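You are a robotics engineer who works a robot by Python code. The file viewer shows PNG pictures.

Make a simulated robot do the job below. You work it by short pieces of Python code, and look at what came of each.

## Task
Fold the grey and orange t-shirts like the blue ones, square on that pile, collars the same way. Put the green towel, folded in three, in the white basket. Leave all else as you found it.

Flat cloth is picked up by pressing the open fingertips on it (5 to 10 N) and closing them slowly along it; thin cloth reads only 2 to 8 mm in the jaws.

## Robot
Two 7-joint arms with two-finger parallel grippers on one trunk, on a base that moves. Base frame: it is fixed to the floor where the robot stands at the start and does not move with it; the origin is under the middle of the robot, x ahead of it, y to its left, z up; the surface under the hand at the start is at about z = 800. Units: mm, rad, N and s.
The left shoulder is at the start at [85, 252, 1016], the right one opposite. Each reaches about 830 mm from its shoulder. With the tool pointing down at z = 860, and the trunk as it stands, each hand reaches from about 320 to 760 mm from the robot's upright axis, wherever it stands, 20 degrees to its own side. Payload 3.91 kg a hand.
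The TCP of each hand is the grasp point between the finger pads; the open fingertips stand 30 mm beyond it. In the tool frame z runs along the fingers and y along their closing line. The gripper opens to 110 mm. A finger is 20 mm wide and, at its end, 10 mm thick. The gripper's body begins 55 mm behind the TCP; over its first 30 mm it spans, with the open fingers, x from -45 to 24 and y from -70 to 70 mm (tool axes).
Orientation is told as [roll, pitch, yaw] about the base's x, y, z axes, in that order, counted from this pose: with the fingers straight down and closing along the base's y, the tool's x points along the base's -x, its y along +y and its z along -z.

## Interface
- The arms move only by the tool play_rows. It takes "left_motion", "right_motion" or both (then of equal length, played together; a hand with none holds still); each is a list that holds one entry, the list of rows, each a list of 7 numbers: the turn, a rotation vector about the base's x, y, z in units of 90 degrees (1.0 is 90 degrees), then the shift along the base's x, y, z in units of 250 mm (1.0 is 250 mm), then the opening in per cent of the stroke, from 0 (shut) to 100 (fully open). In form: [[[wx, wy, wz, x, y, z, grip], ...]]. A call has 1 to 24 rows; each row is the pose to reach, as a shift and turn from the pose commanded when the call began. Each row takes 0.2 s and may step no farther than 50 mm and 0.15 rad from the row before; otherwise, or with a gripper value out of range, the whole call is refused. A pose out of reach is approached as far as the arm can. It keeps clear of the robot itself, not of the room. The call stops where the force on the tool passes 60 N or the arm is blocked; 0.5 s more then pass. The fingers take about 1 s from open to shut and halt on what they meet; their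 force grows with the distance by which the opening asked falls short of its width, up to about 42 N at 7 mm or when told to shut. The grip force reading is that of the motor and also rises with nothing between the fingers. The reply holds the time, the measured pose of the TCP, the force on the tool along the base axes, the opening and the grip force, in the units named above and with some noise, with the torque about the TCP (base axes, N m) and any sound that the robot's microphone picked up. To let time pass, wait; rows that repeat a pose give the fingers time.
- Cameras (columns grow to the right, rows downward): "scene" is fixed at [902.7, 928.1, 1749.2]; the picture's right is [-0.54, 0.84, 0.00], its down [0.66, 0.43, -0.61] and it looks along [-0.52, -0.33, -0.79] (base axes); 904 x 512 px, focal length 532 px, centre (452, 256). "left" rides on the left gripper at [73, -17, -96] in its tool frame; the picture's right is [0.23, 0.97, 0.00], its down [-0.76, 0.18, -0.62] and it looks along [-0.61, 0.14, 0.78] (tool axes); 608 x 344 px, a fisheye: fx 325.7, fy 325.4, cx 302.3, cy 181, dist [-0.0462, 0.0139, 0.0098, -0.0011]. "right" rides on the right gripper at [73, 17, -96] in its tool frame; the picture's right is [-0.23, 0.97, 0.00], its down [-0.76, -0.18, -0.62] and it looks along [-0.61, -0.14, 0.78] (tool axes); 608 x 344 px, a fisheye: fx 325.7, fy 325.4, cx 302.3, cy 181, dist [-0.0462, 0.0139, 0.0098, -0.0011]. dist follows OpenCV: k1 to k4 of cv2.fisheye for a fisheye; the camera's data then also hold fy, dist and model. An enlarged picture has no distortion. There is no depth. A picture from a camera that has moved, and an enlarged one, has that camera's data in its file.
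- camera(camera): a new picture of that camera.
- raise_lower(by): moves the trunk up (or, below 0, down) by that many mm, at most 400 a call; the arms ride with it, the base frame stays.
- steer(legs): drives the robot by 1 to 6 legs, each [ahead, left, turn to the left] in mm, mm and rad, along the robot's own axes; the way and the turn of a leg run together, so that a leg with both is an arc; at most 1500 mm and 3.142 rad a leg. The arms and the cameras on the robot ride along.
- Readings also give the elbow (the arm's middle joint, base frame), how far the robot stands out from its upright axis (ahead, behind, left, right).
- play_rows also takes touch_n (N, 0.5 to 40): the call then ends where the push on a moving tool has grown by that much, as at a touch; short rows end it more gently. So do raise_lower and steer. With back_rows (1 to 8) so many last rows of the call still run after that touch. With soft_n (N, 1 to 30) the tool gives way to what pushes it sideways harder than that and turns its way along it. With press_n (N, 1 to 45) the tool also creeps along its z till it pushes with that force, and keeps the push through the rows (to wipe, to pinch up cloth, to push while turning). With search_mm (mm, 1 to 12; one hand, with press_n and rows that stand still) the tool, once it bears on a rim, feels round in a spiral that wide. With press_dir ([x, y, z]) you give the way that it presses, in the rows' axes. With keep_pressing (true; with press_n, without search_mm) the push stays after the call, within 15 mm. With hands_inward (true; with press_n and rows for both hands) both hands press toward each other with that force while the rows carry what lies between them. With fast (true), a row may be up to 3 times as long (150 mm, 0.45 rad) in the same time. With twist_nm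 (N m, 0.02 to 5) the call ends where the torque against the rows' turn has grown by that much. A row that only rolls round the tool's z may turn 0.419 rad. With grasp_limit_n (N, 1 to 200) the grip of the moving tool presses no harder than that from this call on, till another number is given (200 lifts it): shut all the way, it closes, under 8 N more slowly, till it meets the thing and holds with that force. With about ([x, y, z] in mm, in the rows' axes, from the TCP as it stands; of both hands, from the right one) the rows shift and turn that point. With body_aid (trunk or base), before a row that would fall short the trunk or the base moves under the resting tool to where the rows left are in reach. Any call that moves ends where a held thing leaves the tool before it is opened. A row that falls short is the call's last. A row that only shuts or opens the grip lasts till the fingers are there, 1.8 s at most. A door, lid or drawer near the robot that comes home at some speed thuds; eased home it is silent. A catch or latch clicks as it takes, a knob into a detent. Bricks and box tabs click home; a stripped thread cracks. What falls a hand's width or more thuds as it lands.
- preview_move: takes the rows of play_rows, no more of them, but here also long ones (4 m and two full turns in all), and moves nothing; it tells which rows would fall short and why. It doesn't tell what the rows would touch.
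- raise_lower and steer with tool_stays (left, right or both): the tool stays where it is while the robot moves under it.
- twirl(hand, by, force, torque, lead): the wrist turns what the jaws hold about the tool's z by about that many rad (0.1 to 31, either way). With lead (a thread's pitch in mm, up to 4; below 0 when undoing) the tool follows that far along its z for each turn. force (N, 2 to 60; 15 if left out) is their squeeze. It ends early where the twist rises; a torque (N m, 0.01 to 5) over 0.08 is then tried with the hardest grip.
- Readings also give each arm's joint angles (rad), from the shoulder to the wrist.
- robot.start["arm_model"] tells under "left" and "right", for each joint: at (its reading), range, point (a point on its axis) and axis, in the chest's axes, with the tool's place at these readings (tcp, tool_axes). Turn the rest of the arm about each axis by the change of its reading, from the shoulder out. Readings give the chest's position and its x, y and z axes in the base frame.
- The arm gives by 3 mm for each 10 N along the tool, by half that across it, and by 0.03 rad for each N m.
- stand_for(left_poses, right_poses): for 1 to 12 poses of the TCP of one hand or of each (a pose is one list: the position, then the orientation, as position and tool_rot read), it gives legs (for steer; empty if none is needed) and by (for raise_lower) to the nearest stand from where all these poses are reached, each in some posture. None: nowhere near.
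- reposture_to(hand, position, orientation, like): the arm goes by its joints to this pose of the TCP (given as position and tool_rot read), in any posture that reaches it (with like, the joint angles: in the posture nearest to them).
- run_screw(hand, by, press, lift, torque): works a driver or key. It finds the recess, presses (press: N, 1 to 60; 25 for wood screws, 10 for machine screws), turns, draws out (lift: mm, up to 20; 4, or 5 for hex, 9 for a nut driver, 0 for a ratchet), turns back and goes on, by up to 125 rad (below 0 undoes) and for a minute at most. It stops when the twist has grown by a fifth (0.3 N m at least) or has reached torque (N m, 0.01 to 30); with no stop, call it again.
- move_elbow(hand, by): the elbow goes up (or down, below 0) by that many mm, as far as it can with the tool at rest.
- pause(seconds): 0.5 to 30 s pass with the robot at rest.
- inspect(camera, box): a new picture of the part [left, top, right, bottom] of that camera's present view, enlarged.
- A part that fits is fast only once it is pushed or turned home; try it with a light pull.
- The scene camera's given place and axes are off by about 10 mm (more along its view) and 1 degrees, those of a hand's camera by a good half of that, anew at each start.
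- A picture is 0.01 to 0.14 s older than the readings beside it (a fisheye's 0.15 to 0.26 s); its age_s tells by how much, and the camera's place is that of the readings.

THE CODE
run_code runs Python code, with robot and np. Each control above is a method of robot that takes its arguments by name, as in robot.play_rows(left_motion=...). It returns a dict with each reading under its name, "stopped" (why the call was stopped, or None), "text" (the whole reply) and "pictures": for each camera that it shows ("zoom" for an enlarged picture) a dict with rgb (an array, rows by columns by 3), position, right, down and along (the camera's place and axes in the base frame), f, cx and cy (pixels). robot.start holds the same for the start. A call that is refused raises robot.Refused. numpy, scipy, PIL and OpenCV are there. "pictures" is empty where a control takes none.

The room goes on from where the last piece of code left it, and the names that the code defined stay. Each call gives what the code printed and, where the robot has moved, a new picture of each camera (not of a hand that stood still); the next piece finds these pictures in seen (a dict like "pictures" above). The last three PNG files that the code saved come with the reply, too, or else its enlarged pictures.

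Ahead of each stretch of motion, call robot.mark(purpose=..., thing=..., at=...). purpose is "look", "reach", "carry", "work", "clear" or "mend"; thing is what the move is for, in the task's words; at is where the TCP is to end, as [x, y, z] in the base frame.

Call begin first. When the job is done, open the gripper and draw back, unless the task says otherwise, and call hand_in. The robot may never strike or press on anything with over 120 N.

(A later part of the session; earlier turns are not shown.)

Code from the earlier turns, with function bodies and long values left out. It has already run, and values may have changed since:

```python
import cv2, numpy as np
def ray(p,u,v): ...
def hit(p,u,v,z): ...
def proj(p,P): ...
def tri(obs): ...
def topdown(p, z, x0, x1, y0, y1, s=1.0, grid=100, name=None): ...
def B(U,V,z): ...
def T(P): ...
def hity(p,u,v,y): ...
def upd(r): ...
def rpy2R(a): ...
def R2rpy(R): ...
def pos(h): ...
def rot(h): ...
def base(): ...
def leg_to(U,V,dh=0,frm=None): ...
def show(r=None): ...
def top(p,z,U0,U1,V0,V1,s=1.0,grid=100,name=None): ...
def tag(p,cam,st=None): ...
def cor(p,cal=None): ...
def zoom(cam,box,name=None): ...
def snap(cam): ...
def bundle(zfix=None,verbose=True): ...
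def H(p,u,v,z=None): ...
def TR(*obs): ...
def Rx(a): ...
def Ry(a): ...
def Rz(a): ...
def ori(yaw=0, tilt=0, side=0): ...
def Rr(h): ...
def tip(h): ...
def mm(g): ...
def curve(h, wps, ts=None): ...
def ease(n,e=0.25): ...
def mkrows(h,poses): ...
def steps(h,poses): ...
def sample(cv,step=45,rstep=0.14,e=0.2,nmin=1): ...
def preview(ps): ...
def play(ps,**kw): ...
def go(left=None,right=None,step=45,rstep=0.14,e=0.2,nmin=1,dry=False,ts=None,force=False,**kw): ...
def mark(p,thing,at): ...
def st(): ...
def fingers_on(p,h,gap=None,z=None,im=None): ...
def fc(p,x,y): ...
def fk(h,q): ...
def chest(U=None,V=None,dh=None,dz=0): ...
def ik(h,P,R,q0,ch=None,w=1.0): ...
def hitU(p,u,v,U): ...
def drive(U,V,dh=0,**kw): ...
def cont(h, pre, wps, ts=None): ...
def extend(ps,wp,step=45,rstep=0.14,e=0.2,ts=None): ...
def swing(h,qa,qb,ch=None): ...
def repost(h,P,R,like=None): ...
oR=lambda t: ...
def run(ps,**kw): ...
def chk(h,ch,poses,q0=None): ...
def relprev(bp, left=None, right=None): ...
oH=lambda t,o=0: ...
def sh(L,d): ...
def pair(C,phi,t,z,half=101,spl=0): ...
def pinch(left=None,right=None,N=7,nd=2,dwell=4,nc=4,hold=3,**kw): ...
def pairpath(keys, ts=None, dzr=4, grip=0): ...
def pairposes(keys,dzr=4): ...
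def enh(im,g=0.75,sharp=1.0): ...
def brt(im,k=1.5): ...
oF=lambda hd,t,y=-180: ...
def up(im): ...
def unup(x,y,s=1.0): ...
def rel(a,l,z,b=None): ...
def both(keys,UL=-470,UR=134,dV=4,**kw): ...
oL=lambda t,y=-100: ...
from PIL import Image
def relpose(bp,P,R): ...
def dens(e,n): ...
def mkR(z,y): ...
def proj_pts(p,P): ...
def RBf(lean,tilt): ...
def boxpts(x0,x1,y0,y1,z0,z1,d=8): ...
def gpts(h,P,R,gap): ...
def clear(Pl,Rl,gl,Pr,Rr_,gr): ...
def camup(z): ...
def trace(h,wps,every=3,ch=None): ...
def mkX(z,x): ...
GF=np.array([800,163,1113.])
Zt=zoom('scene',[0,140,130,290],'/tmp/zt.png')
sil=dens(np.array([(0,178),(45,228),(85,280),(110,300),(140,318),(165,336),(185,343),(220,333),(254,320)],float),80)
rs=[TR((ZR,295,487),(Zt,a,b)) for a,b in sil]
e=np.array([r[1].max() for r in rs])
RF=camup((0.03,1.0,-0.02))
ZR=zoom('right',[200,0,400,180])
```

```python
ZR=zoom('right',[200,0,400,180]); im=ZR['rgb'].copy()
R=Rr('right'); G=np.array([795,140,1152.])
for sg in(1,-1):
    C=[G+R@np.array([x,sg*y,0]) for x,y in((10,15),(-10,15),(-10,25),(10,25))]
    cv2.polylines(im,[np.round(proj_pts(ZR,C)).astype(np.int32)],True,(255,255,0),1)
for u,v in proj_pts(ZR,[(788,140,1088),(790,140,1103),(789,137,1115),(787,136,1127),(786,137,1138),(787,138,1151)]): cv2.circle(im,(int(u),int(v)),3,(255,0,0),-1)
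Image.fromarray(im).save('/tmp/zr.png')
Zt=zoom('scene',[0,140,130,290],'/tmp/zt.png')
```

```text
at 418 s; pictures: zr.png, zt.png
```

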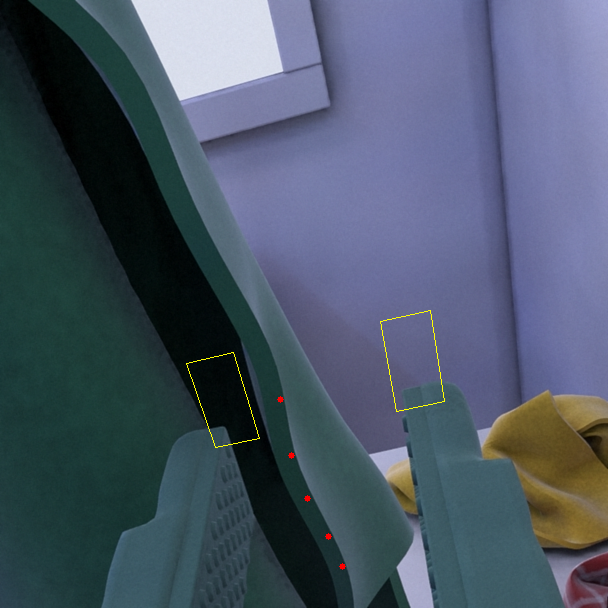

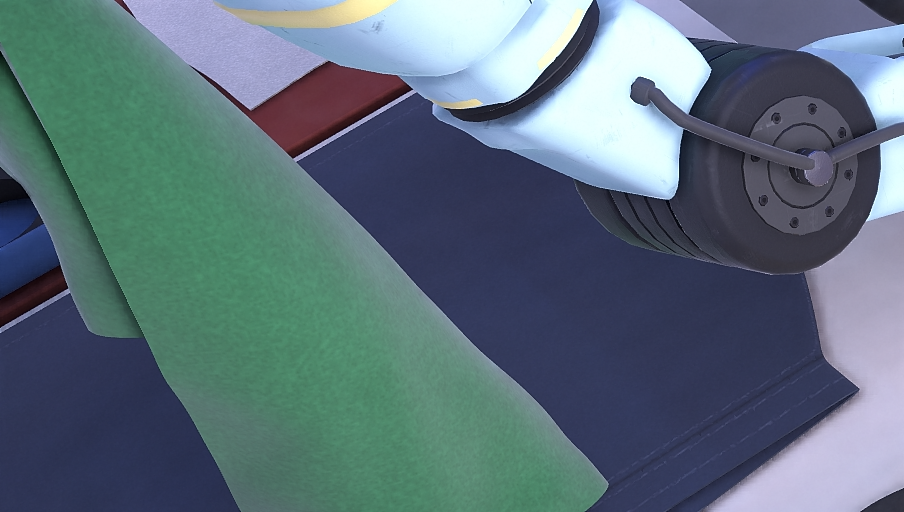

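```python
mark('reach','green towel corner',(801,158,1113))
RF=camup((0.08,1.0,-0.02))
go(right=[((797,138,1154),RF,mm(30)),((800,159,1152),RF,mm(30))],step=12); print(st())
ZR=zoom('right',[200,20,400,220],'/tmp/zr.png')
```

```text
NOTE ["right joints allow a turn about the tool's z of: [4.887, -2.443]"]
left tip [ 735.   165.3 1348.6] z [0.25, -0.83, -0.5] y [-0.95, -0.1, -0.31] F [-0.2 -0.2 -0.1] gap 3.6 gf 41.9 q [2.54, 0.19, -0.33, 1.02, 1.51, -1.85, 2.59] elb [ 579.  391. 1170.]
right tip [ 799.4  159.1 1151.8] z [0.08, 1.0, -0.02] y [1.0, -0.08, 0.0] F [ 1.5 -0.7 -2.5] gap 31.0 gf 0.1 q [2.11, 0.37, -1.05, 1.38, -0.82, 0.73, -0.79] elb [ 593. -264. 1019.]
base [194.8  89.5 -90.7] chest [ 262.3   90.1 1035.8] t 419.7 trunk [-285.0, 230.0]
None
at 420 s; pictures: scene, right, zr.png
```

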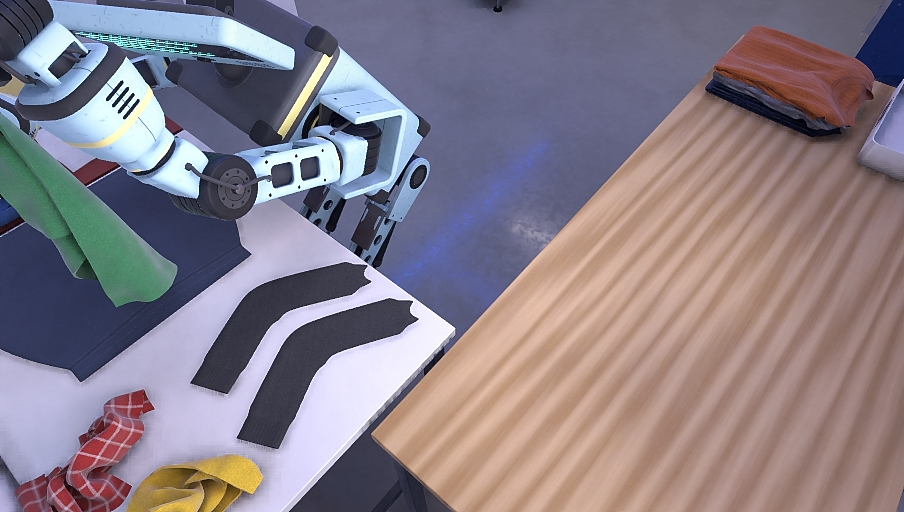

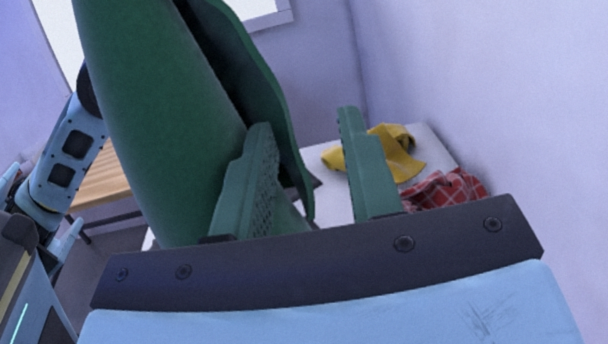

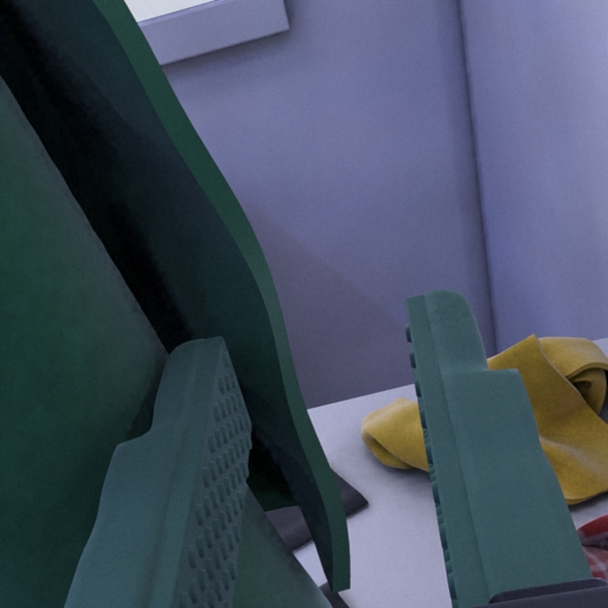

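```python
ZR=zoom('right',[200,40,400,240],'/tmp/zr.png')
Zt=zoom('scene',[0,140,130,290],'/tmp/zt.png')
ZRz=zoom('right',[230,100,330,230],'/tmp/zrz.png')
```

```text
at 423 s; pictures: zr.png, zt.png, zrz.png
```

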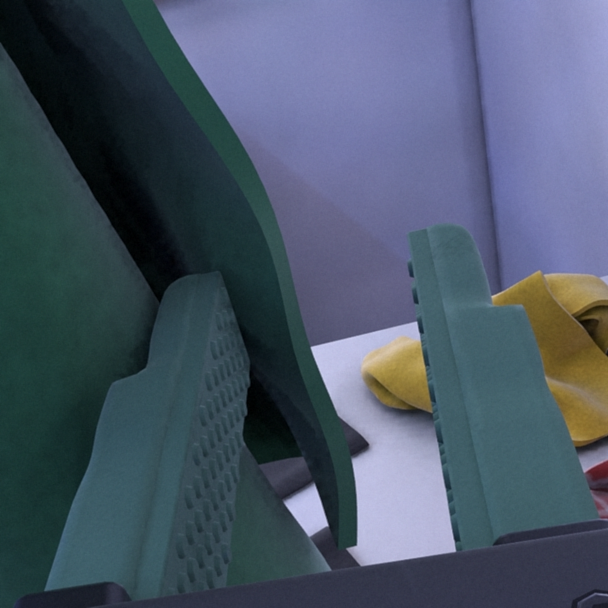

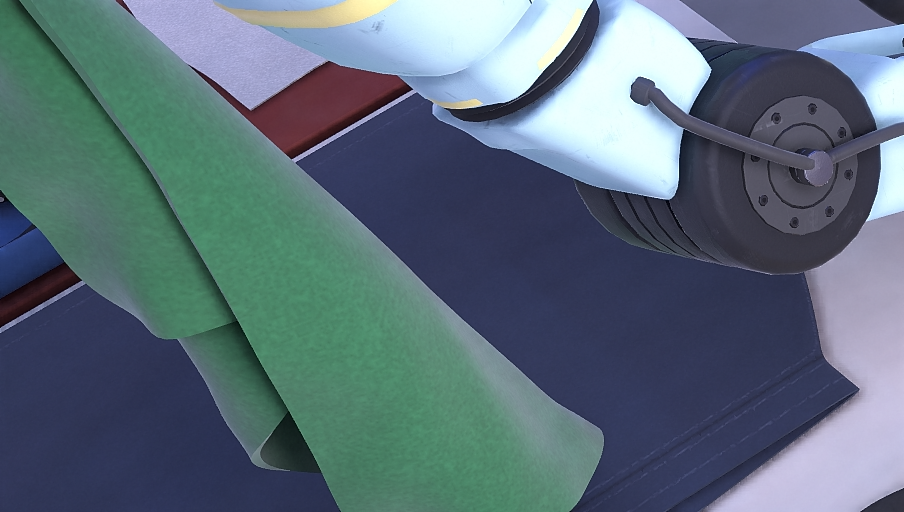

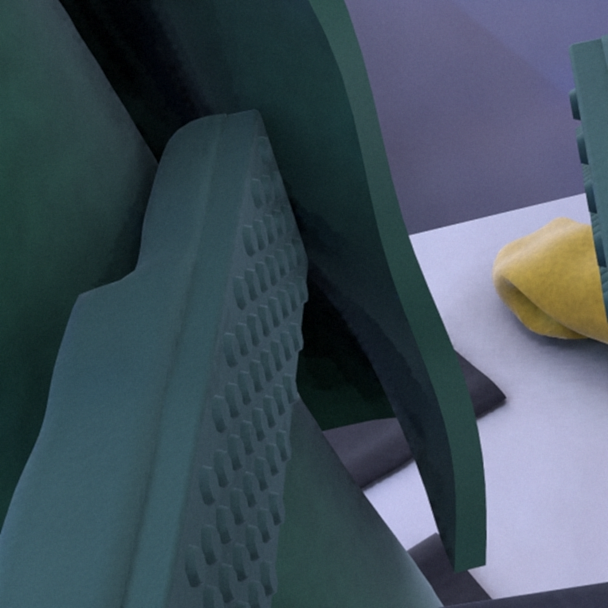

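```python
for z in (1093,1088,1083): print(z,np.round(H(ZR,347,547,z),1))
for z in (1160,1150,1140): print('edge rays',z,[np.round(H(ZR,u,v,z)).tolist() for u,v in [(278,250),(292,310),(305,360)]])
print(T(cor(ZR)['position']))
print([np.round(H(Zt,u,v,1088)) for u,v in [(85,283),(110,297),(135,315),(160,336),(180,337)]])
```

```text
1093 [ 791.1  155.8 1093. ]
1088 [ 790.6  160.6 1088. ]
1083 [ 790.   165.5 1083. ]
edge rays 1160 [[794.0, 162.0, 1160.0], [795.0, 141.0, 1160.0], [796.0, 127.0, 1160.0]]
edge rays 1150 [[792.0, 182.0, 1150.0], [793.0, 159.0, 1150.0], [795.0, 142.0, 1150.0]]
edge rays 1140 [[790.0, 203.0, 1140.0], [792.0, 176.0, 1140.0], [793.0, 158.0, 1140.0]]
[ 806.2   25.6 1227.2]
[array([ 800.,  134., 1088.]), array([ 796.,  152., 1088.]), array([ 793.,  172., 1088.]), array([ 792.,  194., 1088.]), array([ 786.,  201., 1088.])]
at 423 s; pictures: none, as the robot has not moved
```

```python
R1=camup((-0.12,1,-0.02)); R2=camup((-0.28,0.96,-0.02))
def ctr(inner,R,g): return np.array(inner,float)+R[:,1]*g/2
go(right=[(ctr((785,164,1138),R1,28),R1,mm(28)),(ctr((787,168,1120),R2,26),R2,mm(26))],step=8,rstep=0.07); print(st())
ZR=zoom('right',[200,40,400,240],'/tmp/zr.png')
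```

```text
NOTE ["right joints allow a turn about the tool's z of: [4.538, -1.92]"]
left tip [ 734.9  164.8 1348.6] z [0.25, -0.83, -0.5] y [-0.95, -0.1, -0.31] F [-0.1 -0.3  0.2] gap 3.6 gf 42.5 q [2.54, 0.19, -0.33, 1.02, 1.51, -1.85, 2.59] elb [ 579.  391. 1170.]
right tip [ 799.3  171.2 1119.5] z [-0.28, 0.96, -0.02] y [0.96, 0.28, 0.0] F [ 1.6 -0.9 -2.2] gap 27.7 gf 0.1 q [2.09, 0.12, -0.93, 0.87, -0.65, 1.28, -1.14] elb [ 609. -182. 1015.]
base [194.7  89.5 -90.7] chest [ 262.4   89.8 1035.8] t 425.0 trunk [-285.0, 230.0]
None
at 425 s; pictures: scene, right, zr.png
```

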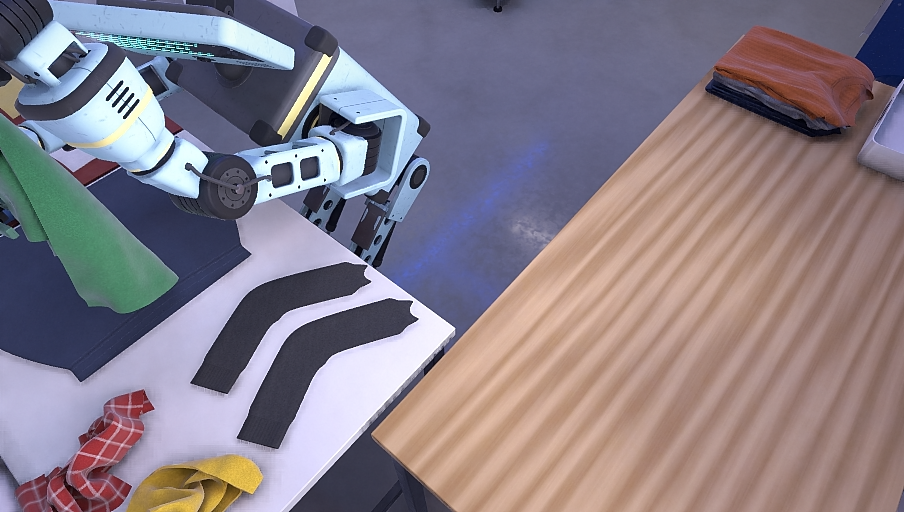

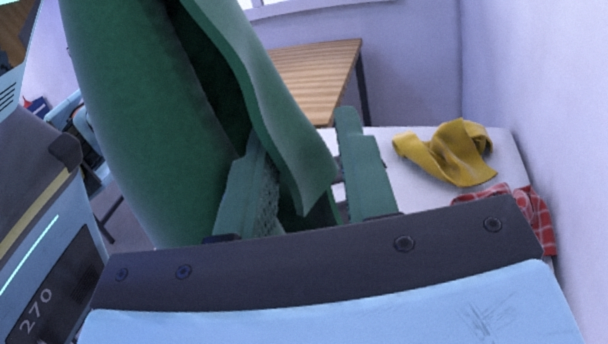

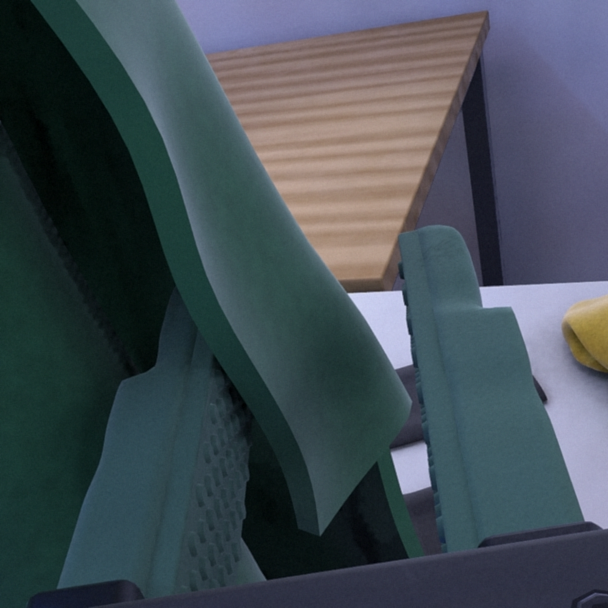

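```python
P=tip('right'); R=Rr('right')
play({'right':[(P-2*R[:,1],R,mm(19)),(P-5*R[:,1],R,0),(P-5*R[:,1],R,0)]}); print(st())
ZR=zoom('right',[200,40,400,240],'/tmp/zr.png')
```

```text
NOTE ["right joints allow a turn about the tool's z of: [4.538, -1.92]"]
left tip [ 734.9  165.  1348.6] z [0.25, -0.83, -0.5] y [-0.95, -0.1, -0.31] F [-0.1 -0.1  0. ] gap 3.6 gf 42.3 q [2.54, 0.19, -0.33, 1.02, 1.51, -1.85, 2.59] elb [ 579.  391. 1170.]
right tip [ 794.7  169.9 1119.6] z [-0.28, 0.96, -0.02] y [0.96, 0.28, 0.0] F [ 1.7 -0.9 -2.4] gap 3.2 gf 41.4 q [2.08, 0.14, -0.93, 0.91, -0.65, 1.26, -1.13] elb [ 608. -188. 1012.]
base [194.7  89.5 -90.7] chest [ 262.3   89.9 1035.8] t 427.7 trunk [-285.0, 230.0]
None
at 428 s; pictures: scene, right, zr.png
```

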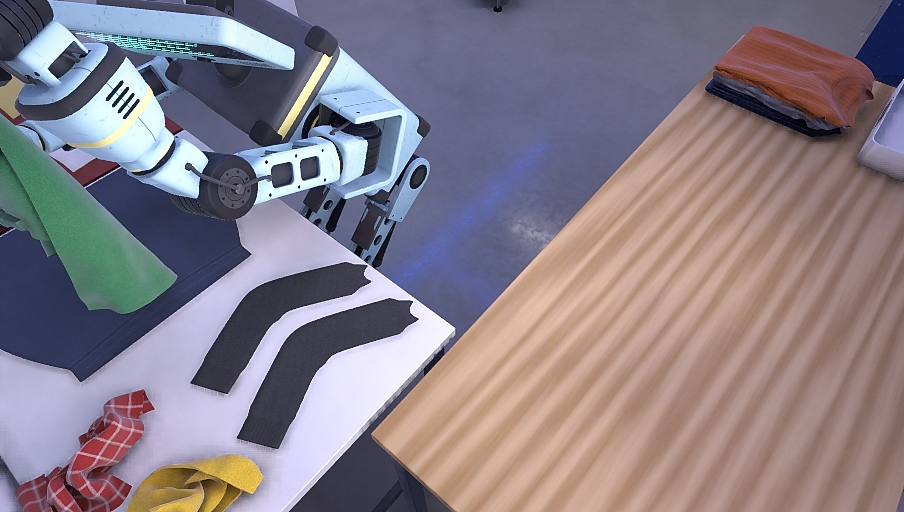

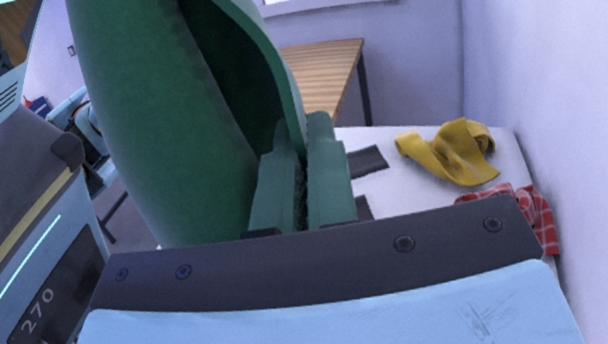

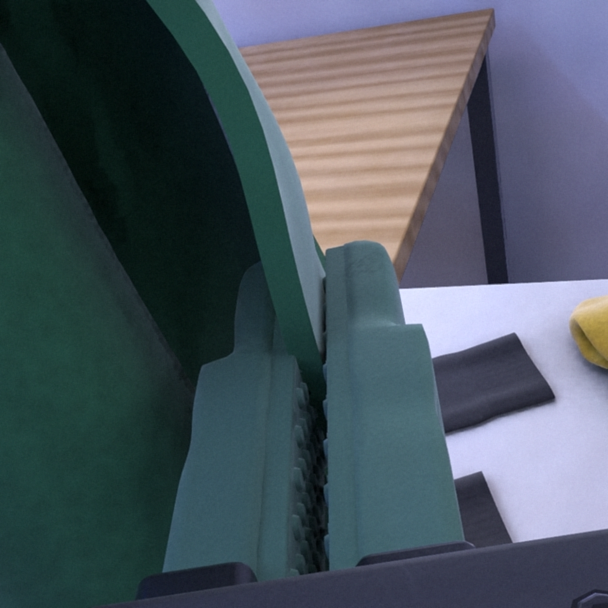

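```python
mark('work','green towel',(765,-25,1345))
RLh=mkX((0.35,-0.78,-0.52),(-0.1,-0.6,0.8))
ps=go(left=[((738,170,1348),Rr('left')),((748,190,1347),RLh),((755,208,1345),RLh)],
      right=[((795,70,1160),mkX((0.3,0.85,-0.4),(0,0.45,0.9))),((780,-5,1245),mkX((0.68,0.42,-0.6),(0,0.85,0.5))),((765,-22,1342),oF(-90,58,-90))],ts=[0,1,2,3],dry=True,step=32)
print([round(np.linalg.norm(l[0]-r[0])) for l,r in zip(ps['left'],ps['right'])]); print([clear(l[0],l[1],4,r[0],r[1],4)[0] for l,r in zip(ps['left'],ps['right'])])
```

```text
rows 20 every row is in reach
[236, 235, 232, 229, 226, 223, 221, 220, 219, 219, 221, 222, 222, 222, 223, 225, 227, 229, 230, 230]
[178, 176, 174, 171, 168, 164, 160, 156, 153, 154, 155, 155, 152, 150, 150, 150, 150, 150, 150, 150]
at 428 s; pictures: scene
```

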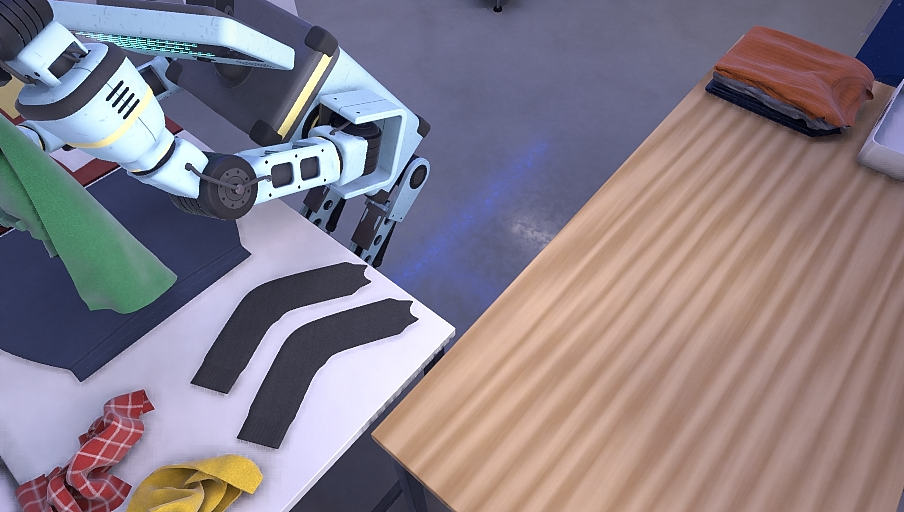

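```python
play(ps); print(st())
Zt=zoom('scene',[0,60,290,400],'/tmp/zt.png')
```

```text
NOTE ["left joints allow a turn about the tool's z of: [5.585, -0.349]", "right joints allow a turn about the tool's z of: [3.84, -2.269]"]
left tip [ 755.4  208.2 1344.6] z [0.35, -0.78, -0.52] y [-0.93, -0.23, -0.29] F [ 0.1 -0.4  0.4] gap 3.6 gf 42.7 q [2.55, 0.26, -0.35, 1.01, 1.46, -1.87, 2.62] elb [ 574.  414. 1170.]
right tip [ 765.2  -22.5 1342. ] z [0.85, -0.0, -0.53] y [0.53, -0.0, 0.85] F [-0.1 -0.6 -1. ] gap 2.9 gf 41.8 q [2.93, 0.32, -1.23, 1.29, -1.87, 1.74, -0.67] elb [ 502. -242. 1257.]
base [194.8  89.5 -90.7] chest [ 262.2   89.9 1036.5] t 434.2 trunk [-285.0, 230.0]
None
at 434 s; pictures: scene, right, left, zt.png
```

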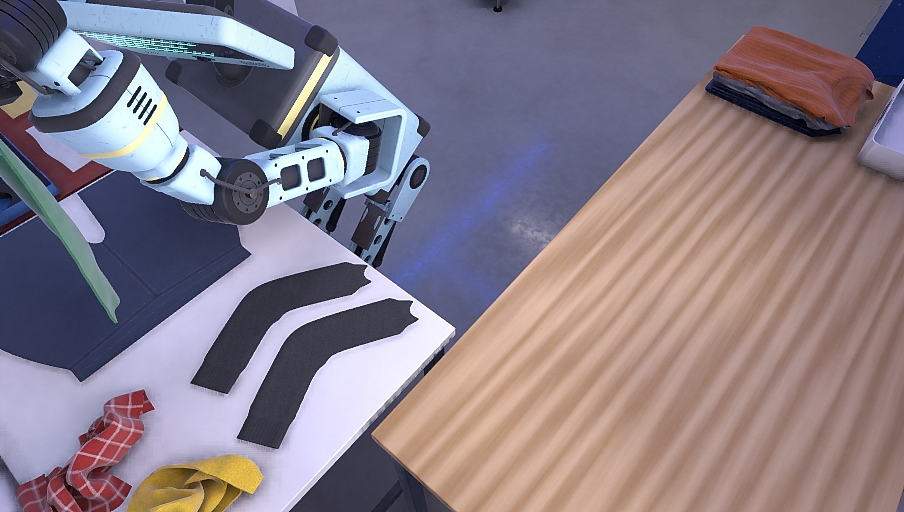

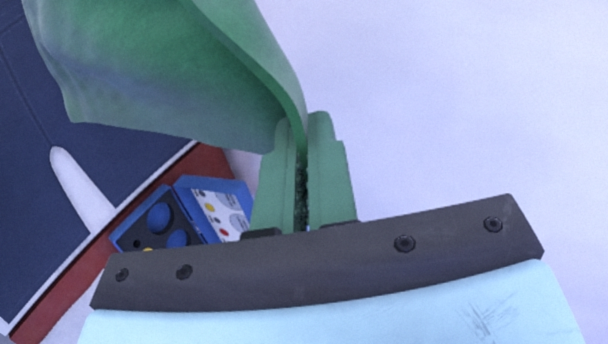

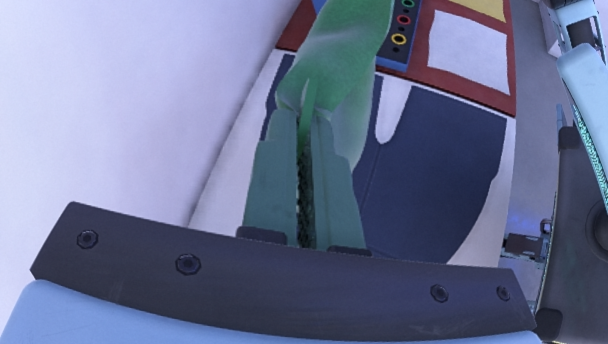

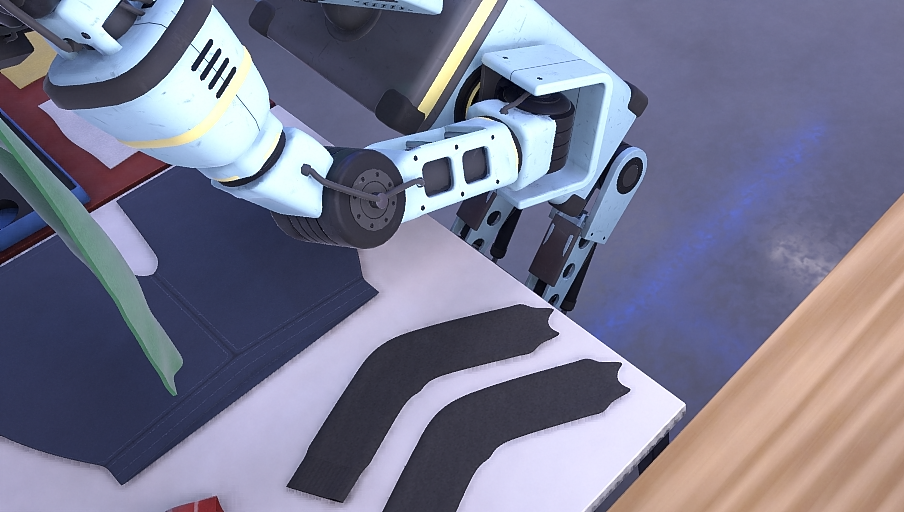

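```python
for z in (830,850,870,890): print(z,np.round(H(Zt,173,393,z)))
Rc=snap('right'); print('right cam bottom corner',[np.round(H(Rc,71,121,z)) for z in (830,850,870,890)])
S=snap('scene'); print('heaps',np.round(H(S,140,400,810)),np.round(H(S,255,465,810)))
```

```text
830 [807. 173. 830.]
850 [807. 192. 850.]
870 [806. 211. 870.]
890 [805. 230. 890.]
right cam bottom corner [array([771., -47., 830.]), array([768., -44., 850.]), array([764., -41., 870.]), array([760., -37., 890.])]
heaps [863. 344. 810.] [798. 597. 810.]
at 438 s; pictures: none, as the robot has not moved
```

```python
mark('carry','green towel',(0,620,1345))
drive(0,55,0); print(st())
Zt=zoom('scene',[380,60,760,420],'/tmp/zt.png')
```

```text
NOTE ['cut short: leg 1']
left tip [-102.5  622.9 1344.8] z [0.79, 0.33, -0.52] y [0.2, -0.94, -0.28] F [ 0.  -0.1  0.4] gap 3.6 gf 41.8 q [2.55, 0.26, -0.35, 1.01, 1.46, -1.87, 2.62] elb [-312.  447. 1171.]
right tip [ 127.4  627.3 1342.7] z [0.02, 0.85, -0.53] y [0.02, 0.53, 0.85] F [ 0.4 -0.2 -0.9] gap 2.9 gf 42.5 q [2.93, 0.32, -1.23, 1.29, -1.87, 1.74, -0.67] elb [ 341.  359. 1257.]
base [ 2.9 60.9 -2.6] chest [   3.2  127.3 1036.7] t 442.1 trunk [-286.0, 229.0]
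None
at 442 s; pictures: scene, right, left, zt.png
```

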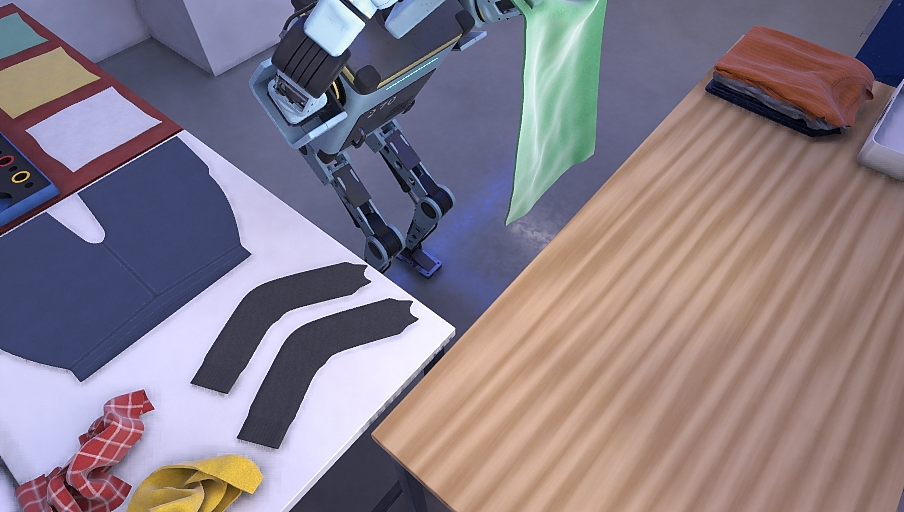

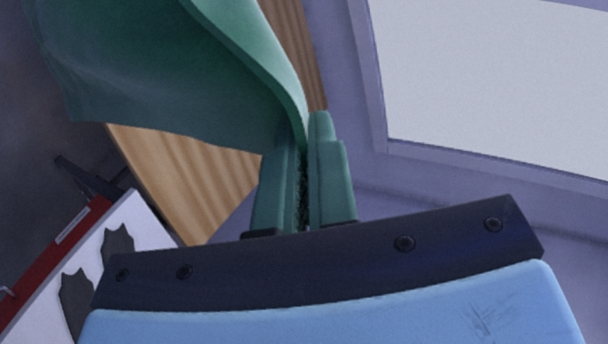

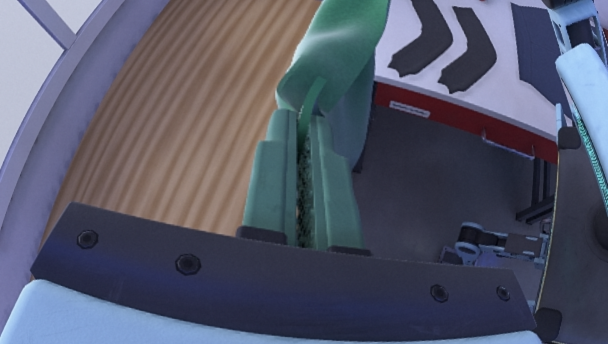

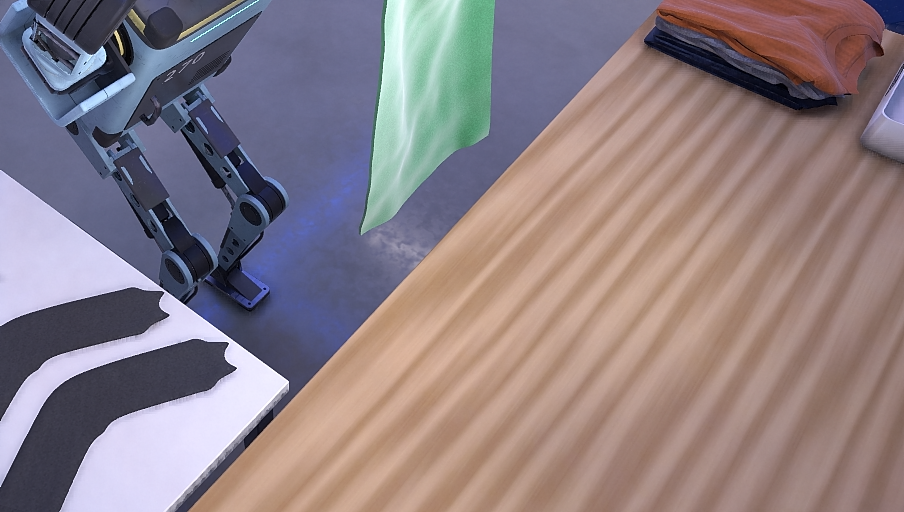

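```python
Rc=snap('right'); Zt=zoom('scene',[470,0,650,240],'/tmp/zt.png'); ZR=zoom('right',[20,0,200,150],'/tmp/zr.png')
```

```text
at 444 s; pictures: zt.png, zr.png
```

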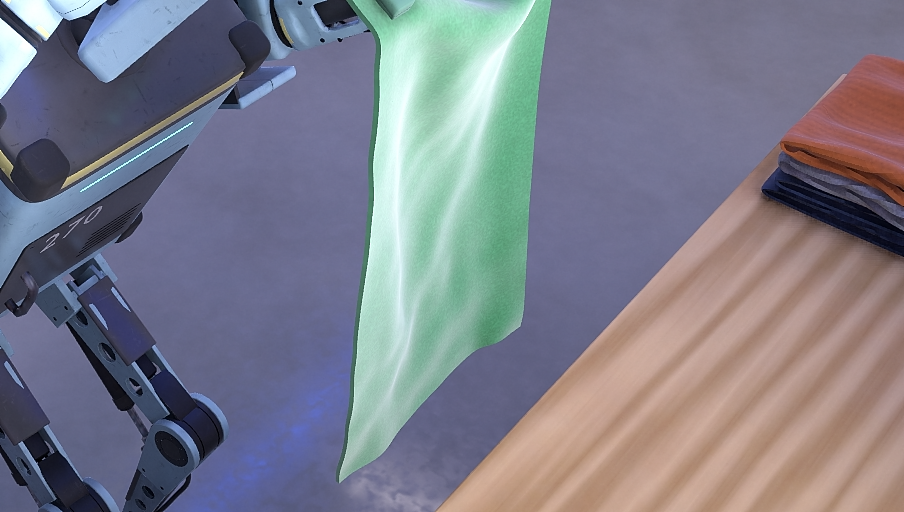

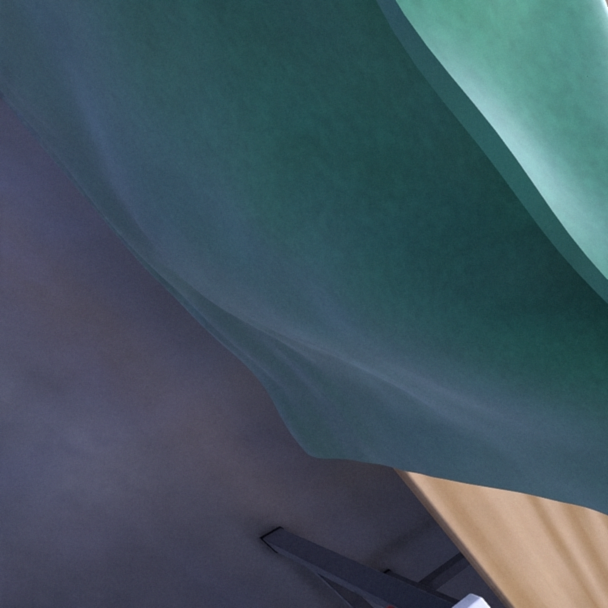

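```python
print(TR((Zt,339,482),(ZR,312,456)),[np.round(H(Zt,521,325,z)) for z in (870,885,900)])
def RLt(f,d): # left tool pointing right, f forward, d down
    z=np.array([np.sqrt(1-f*f-d*d),f,-d]); return mkX(z,(0.6,-0.08,0.8))
UL,UR=-112,122
seq=[(1045,1080,0.33,0.55,35),(1110,1010,0.35,0.58,25),(1120,950,0.35,0.6,15),(1080,920,0.3,0.62,5),(1010,885,0.2,0.65,-5),(950,835,0.1,0.68,-15),(915,830,0.05,0.68,-15)]
for bv in (450,420):
    print(bv,relprev((3,bv,0),[((UL,V,z),RLt(f,d)) for V,z,f,d,t in seq],[((UR,V,z+3),oL(t,-90)) for V,z,f,d,t in seq])[:300])
print(np.round(RLt(0.33,0.55),2),np.round(Rr('left'),2))
```

```text
(array([146.5, 630.8, 869.8]), array([0.1, 0.1])) [array([-168.,  648.,  870.]), array([-151.,  654.,  885.]), array([-135.,  661.,  900.])]
450 every row is in reach
420 every row is in reach
[[ 0.6  0.2  0.8]
 [-0.1 -0.9  0.3]
 [ 0.8 -0.3 -0.6]] [[ 0.6  0.2  0.8]
 [-0.1 -0.9  0.3]
 [ 0.8 -0.3 -0.5]]
at 444 s; pictures: scene
```

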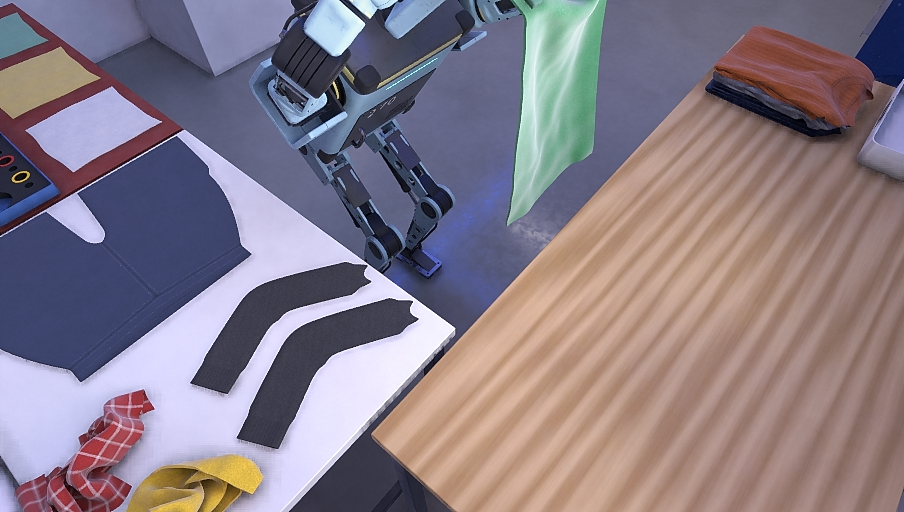

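```python
mark('work','green towel',(0,1040,1080))
BP=(3,450,0); UL,UR=-120,120
PL,RL=relpose(BP,(UL,1040,1080),RLt(0.33,0.55)); PR,RR=relpose(BP,(UR,1040,1080),oL(30,-90))
print(PL,PR)
go(left=[(PL,RL)],right=[(PR,RR)],step=40)
drive(*BP); print(st())
Zt=zoom('scene',[500,150,860,440],'/tmp/zt.png')
top(cor(Zt),802,-250,250,650,1200,1.6,50,'/tmp/t.png');
```

```text
[ -93.2  655.9 1080. ] [ 146.6  645.  1080. ]
NOTE ["left joints allow a turn about the tool's z of: [5.585, -0.349]", "right joints allow a turn about the tool's z of: [3.491, -2.443]"]
left tip [-123.9 1037.  1079.7] z [0.77, 0.33, -0.55] y [0.22, -0.94, -0.26] F [-0.   0.4  0.5] gap 3.6 gf 42.0 q [1.84, 0.51, -0.44, 1.68, 1.52, -1.56, 2.63] elb [-409.  817.  956.]
right tip [ 116.3 1037.5 1079.9] z [-0.0, 0.5, -0.87] y [-0.0, 0.87, 0.5] F [ 1.   0.  -0.7] gap 2.9 gf 42.1 q [2.53, 0.48, -1.3, 1.63, -1.71, 1.77, -0.45] elb [ 376.  819. 1142.]
base [ -0.5 448.1   0.5] chest [  -3.1  513.6 1037.2] t 449.5 trunk [-286.0, 228.0]
None
at 450 s; pictures: scene, right, left, zt.png, t.png
```

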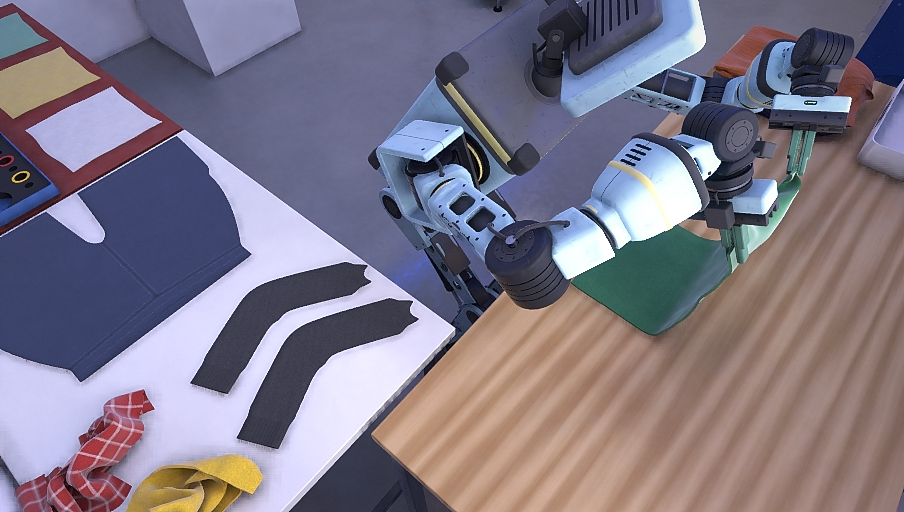

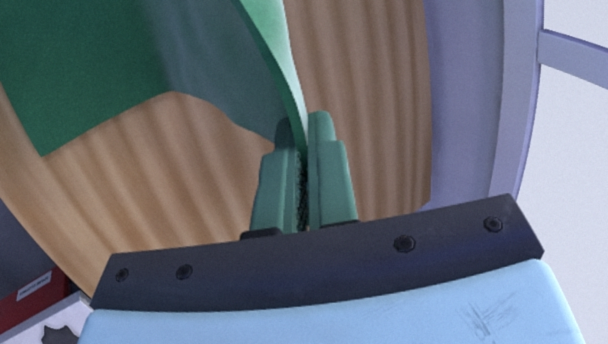

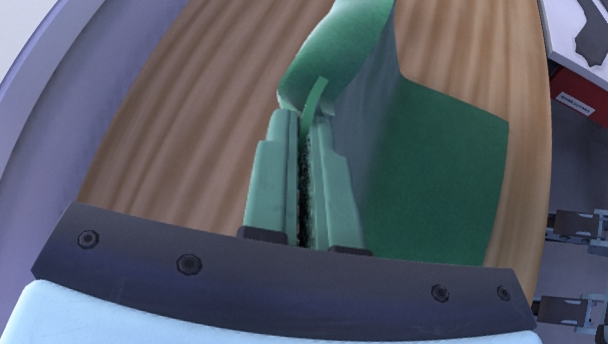

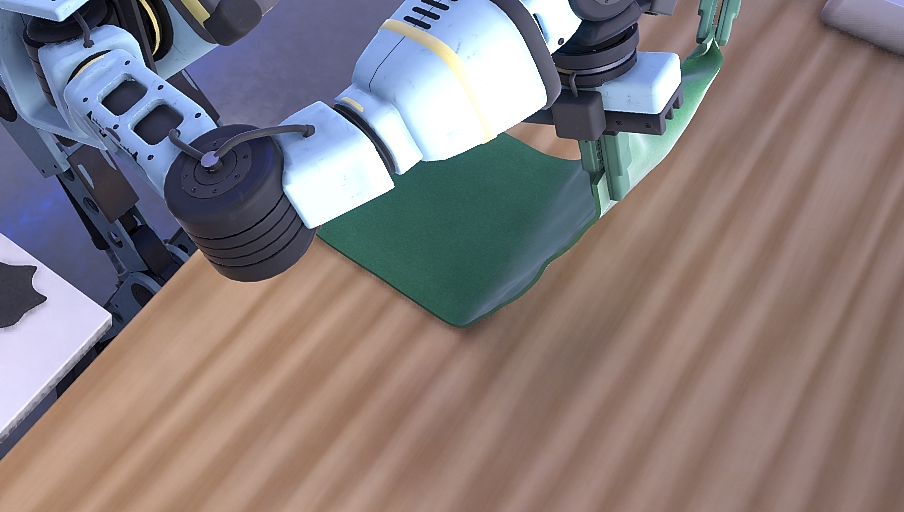

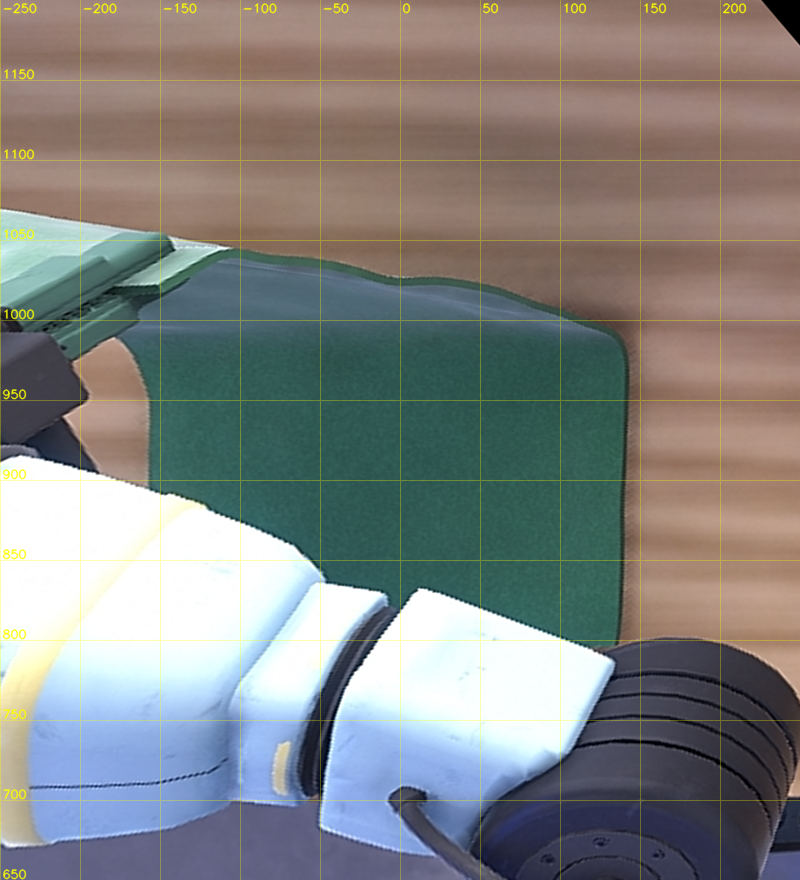

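```python
Rc=snap('right'); Lc=snap('left')
print(H(Rc,42,156,802),H(Lc,509,122,802),H(Lc,487,262,802), H(Rc,0,85,802))
top(cor(Lc),802,-250,250,700,1200,1.6,50,'/tmp/tl.png'); top(cor(Rc),802,-250,250,700,1200,1.6,50,'/tmp/tr.png');
```

```text
[129.7 798.8 802. ] [135.9 792.  802. ] [-93.4 795.1 802. ] [ 21.2 795.3 802. ]
at 451 s; pictures: tl.png, tr.png
```

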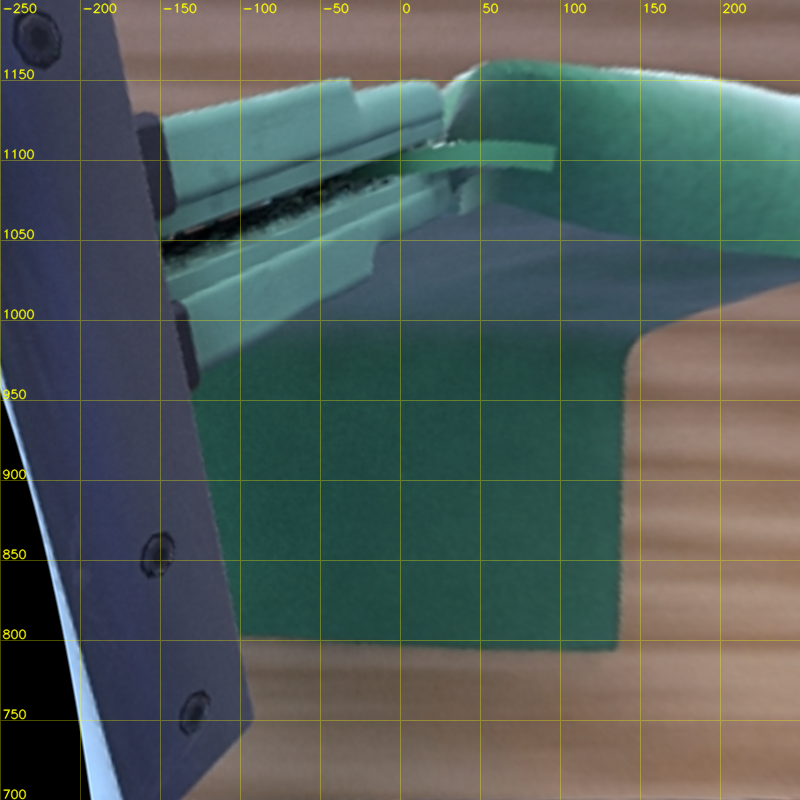

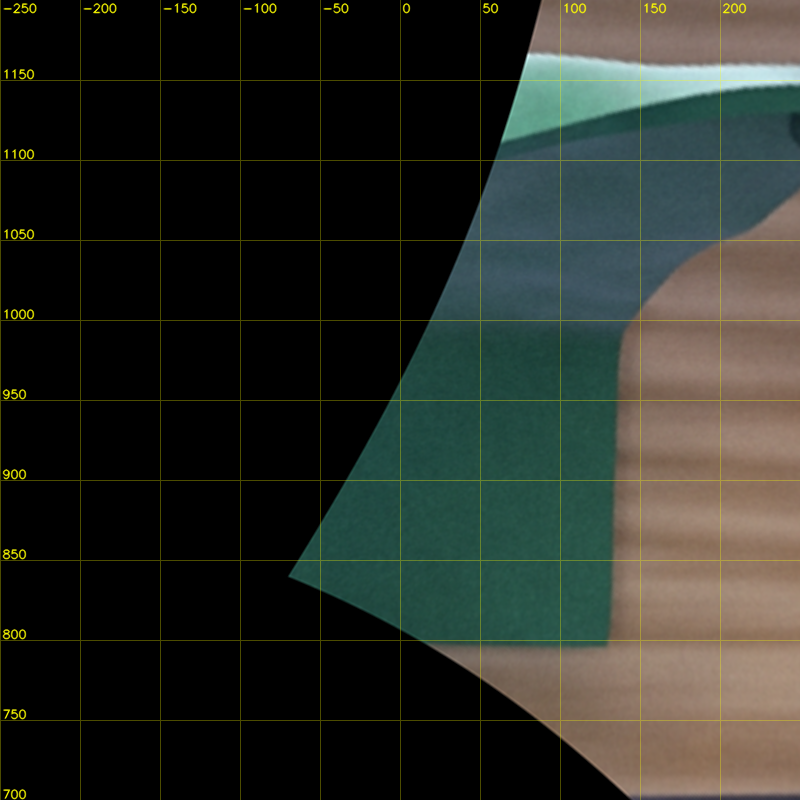

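```python
def RL2(rx,d=0.68): return Rx(rx)@mkX((np.sqrt(1-d*d),0,-d),(d,0,np.sqrt(1-d*d)))
keys=[(1085,1000,22,28),(1102,945,24,28),(1078,905,27,31),(1038,866,30,35),(1012,840,32,38)]
Lw=[((-131,V+2,z+4),RL2(a)) for V,z,a,t in keys]; Rw=[((111,V-2,z-2),oL(t,-90)) for V,z,a,t in keys]
ps=go(left=Lw,right=Rw,step=26,dry=True)
print([round(np.linalg.norm(l[0]-r[0])) for l,r in zip(ps['left'],ps['right'])]); print([clear(l[0],l[1],4,r[0],r[1],4)[0] for l,r in zip(ps['left'],ps['right'])])
print('lowest left',gpts('left',*ps['left'][-1][:2],4)[:,2].min(),'right',gpts('right',*ps['right'][-1][:2],4)[:,2].min())
```

```text
rows 15 every row is in reach
[240, 241, 241, 242, 242, 242, 242, 242, 242, 242, 242, 242, 242, 242, 242]
[165, 164, 162, 160, 157, 157, 157, 157, 157, 157, 157, 157, 157, 157, 157]
lowest left 827.9418703875971 right 830.6120622960921
at 451 s; pictures: scene
```

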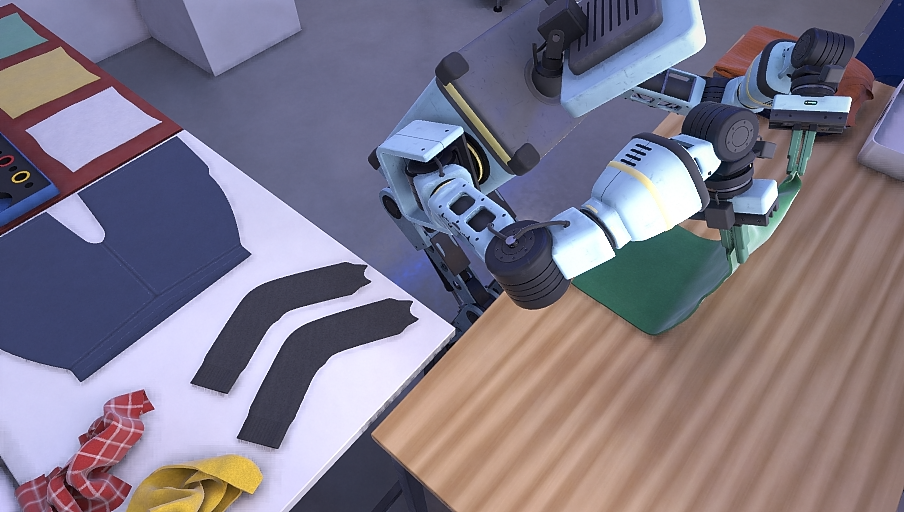

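```python
mark('work','green towel',(110,1008,838))
play(ps); print(st())
Zt=zoom('scene',[560,200,860,440],'/tmp/zt.png')
top(cor(Zt),808,-250,250,750,1200,1.8,50,'/tmp/t.png');
```

```text
NOTE ["left joints allow a turn about the tool's z of: [5.061, -0.873]", "right joints allow a turn about the tool's z of: [3.665, -2.793]", 'the left forearm leant on something, up to 26 N', 'stops so far: 1', 'stopped in row 12 (left hand): the arm was blocked (forearm on something outside); the commanded pose is now the measured one']
STOPPED stopped in row 12 (left hand): the arm was blocked (forearm on something outside); the commanded pose is now the measured one
left tip [-130.7 1067.7  900.1] z [0.74, 0.33, -0.59] y [0.01, -0.88, -0.47] F [0.1 0.2 0.6] gap 3.6 gf 41.8 q [1.52, 0.6, -0.56, 1.69, 1.44, -1.31, 2.08] elb [-430.  769.  874.]
right tip [ 110.7 1063.5  890.5] z [-0.0, 0.53, -0.85] y [-0.0, 0.85, 0.53] F [ 0.7 -0.2 -0.4] gap 2.9 gf 41.4 q [2.21, 0.55, -1.47, 1.82, -2.04, 1.52, -0.3] elb [ 395.  832. 1041.]
base [ -0.6 448.4   0.5] chest [  -2.8  513.4 1037.4] t 454.5 trunk [-286.0, 228.0]
None
at 455 s; pictures: scene, right, left, zt.png, t.png
```

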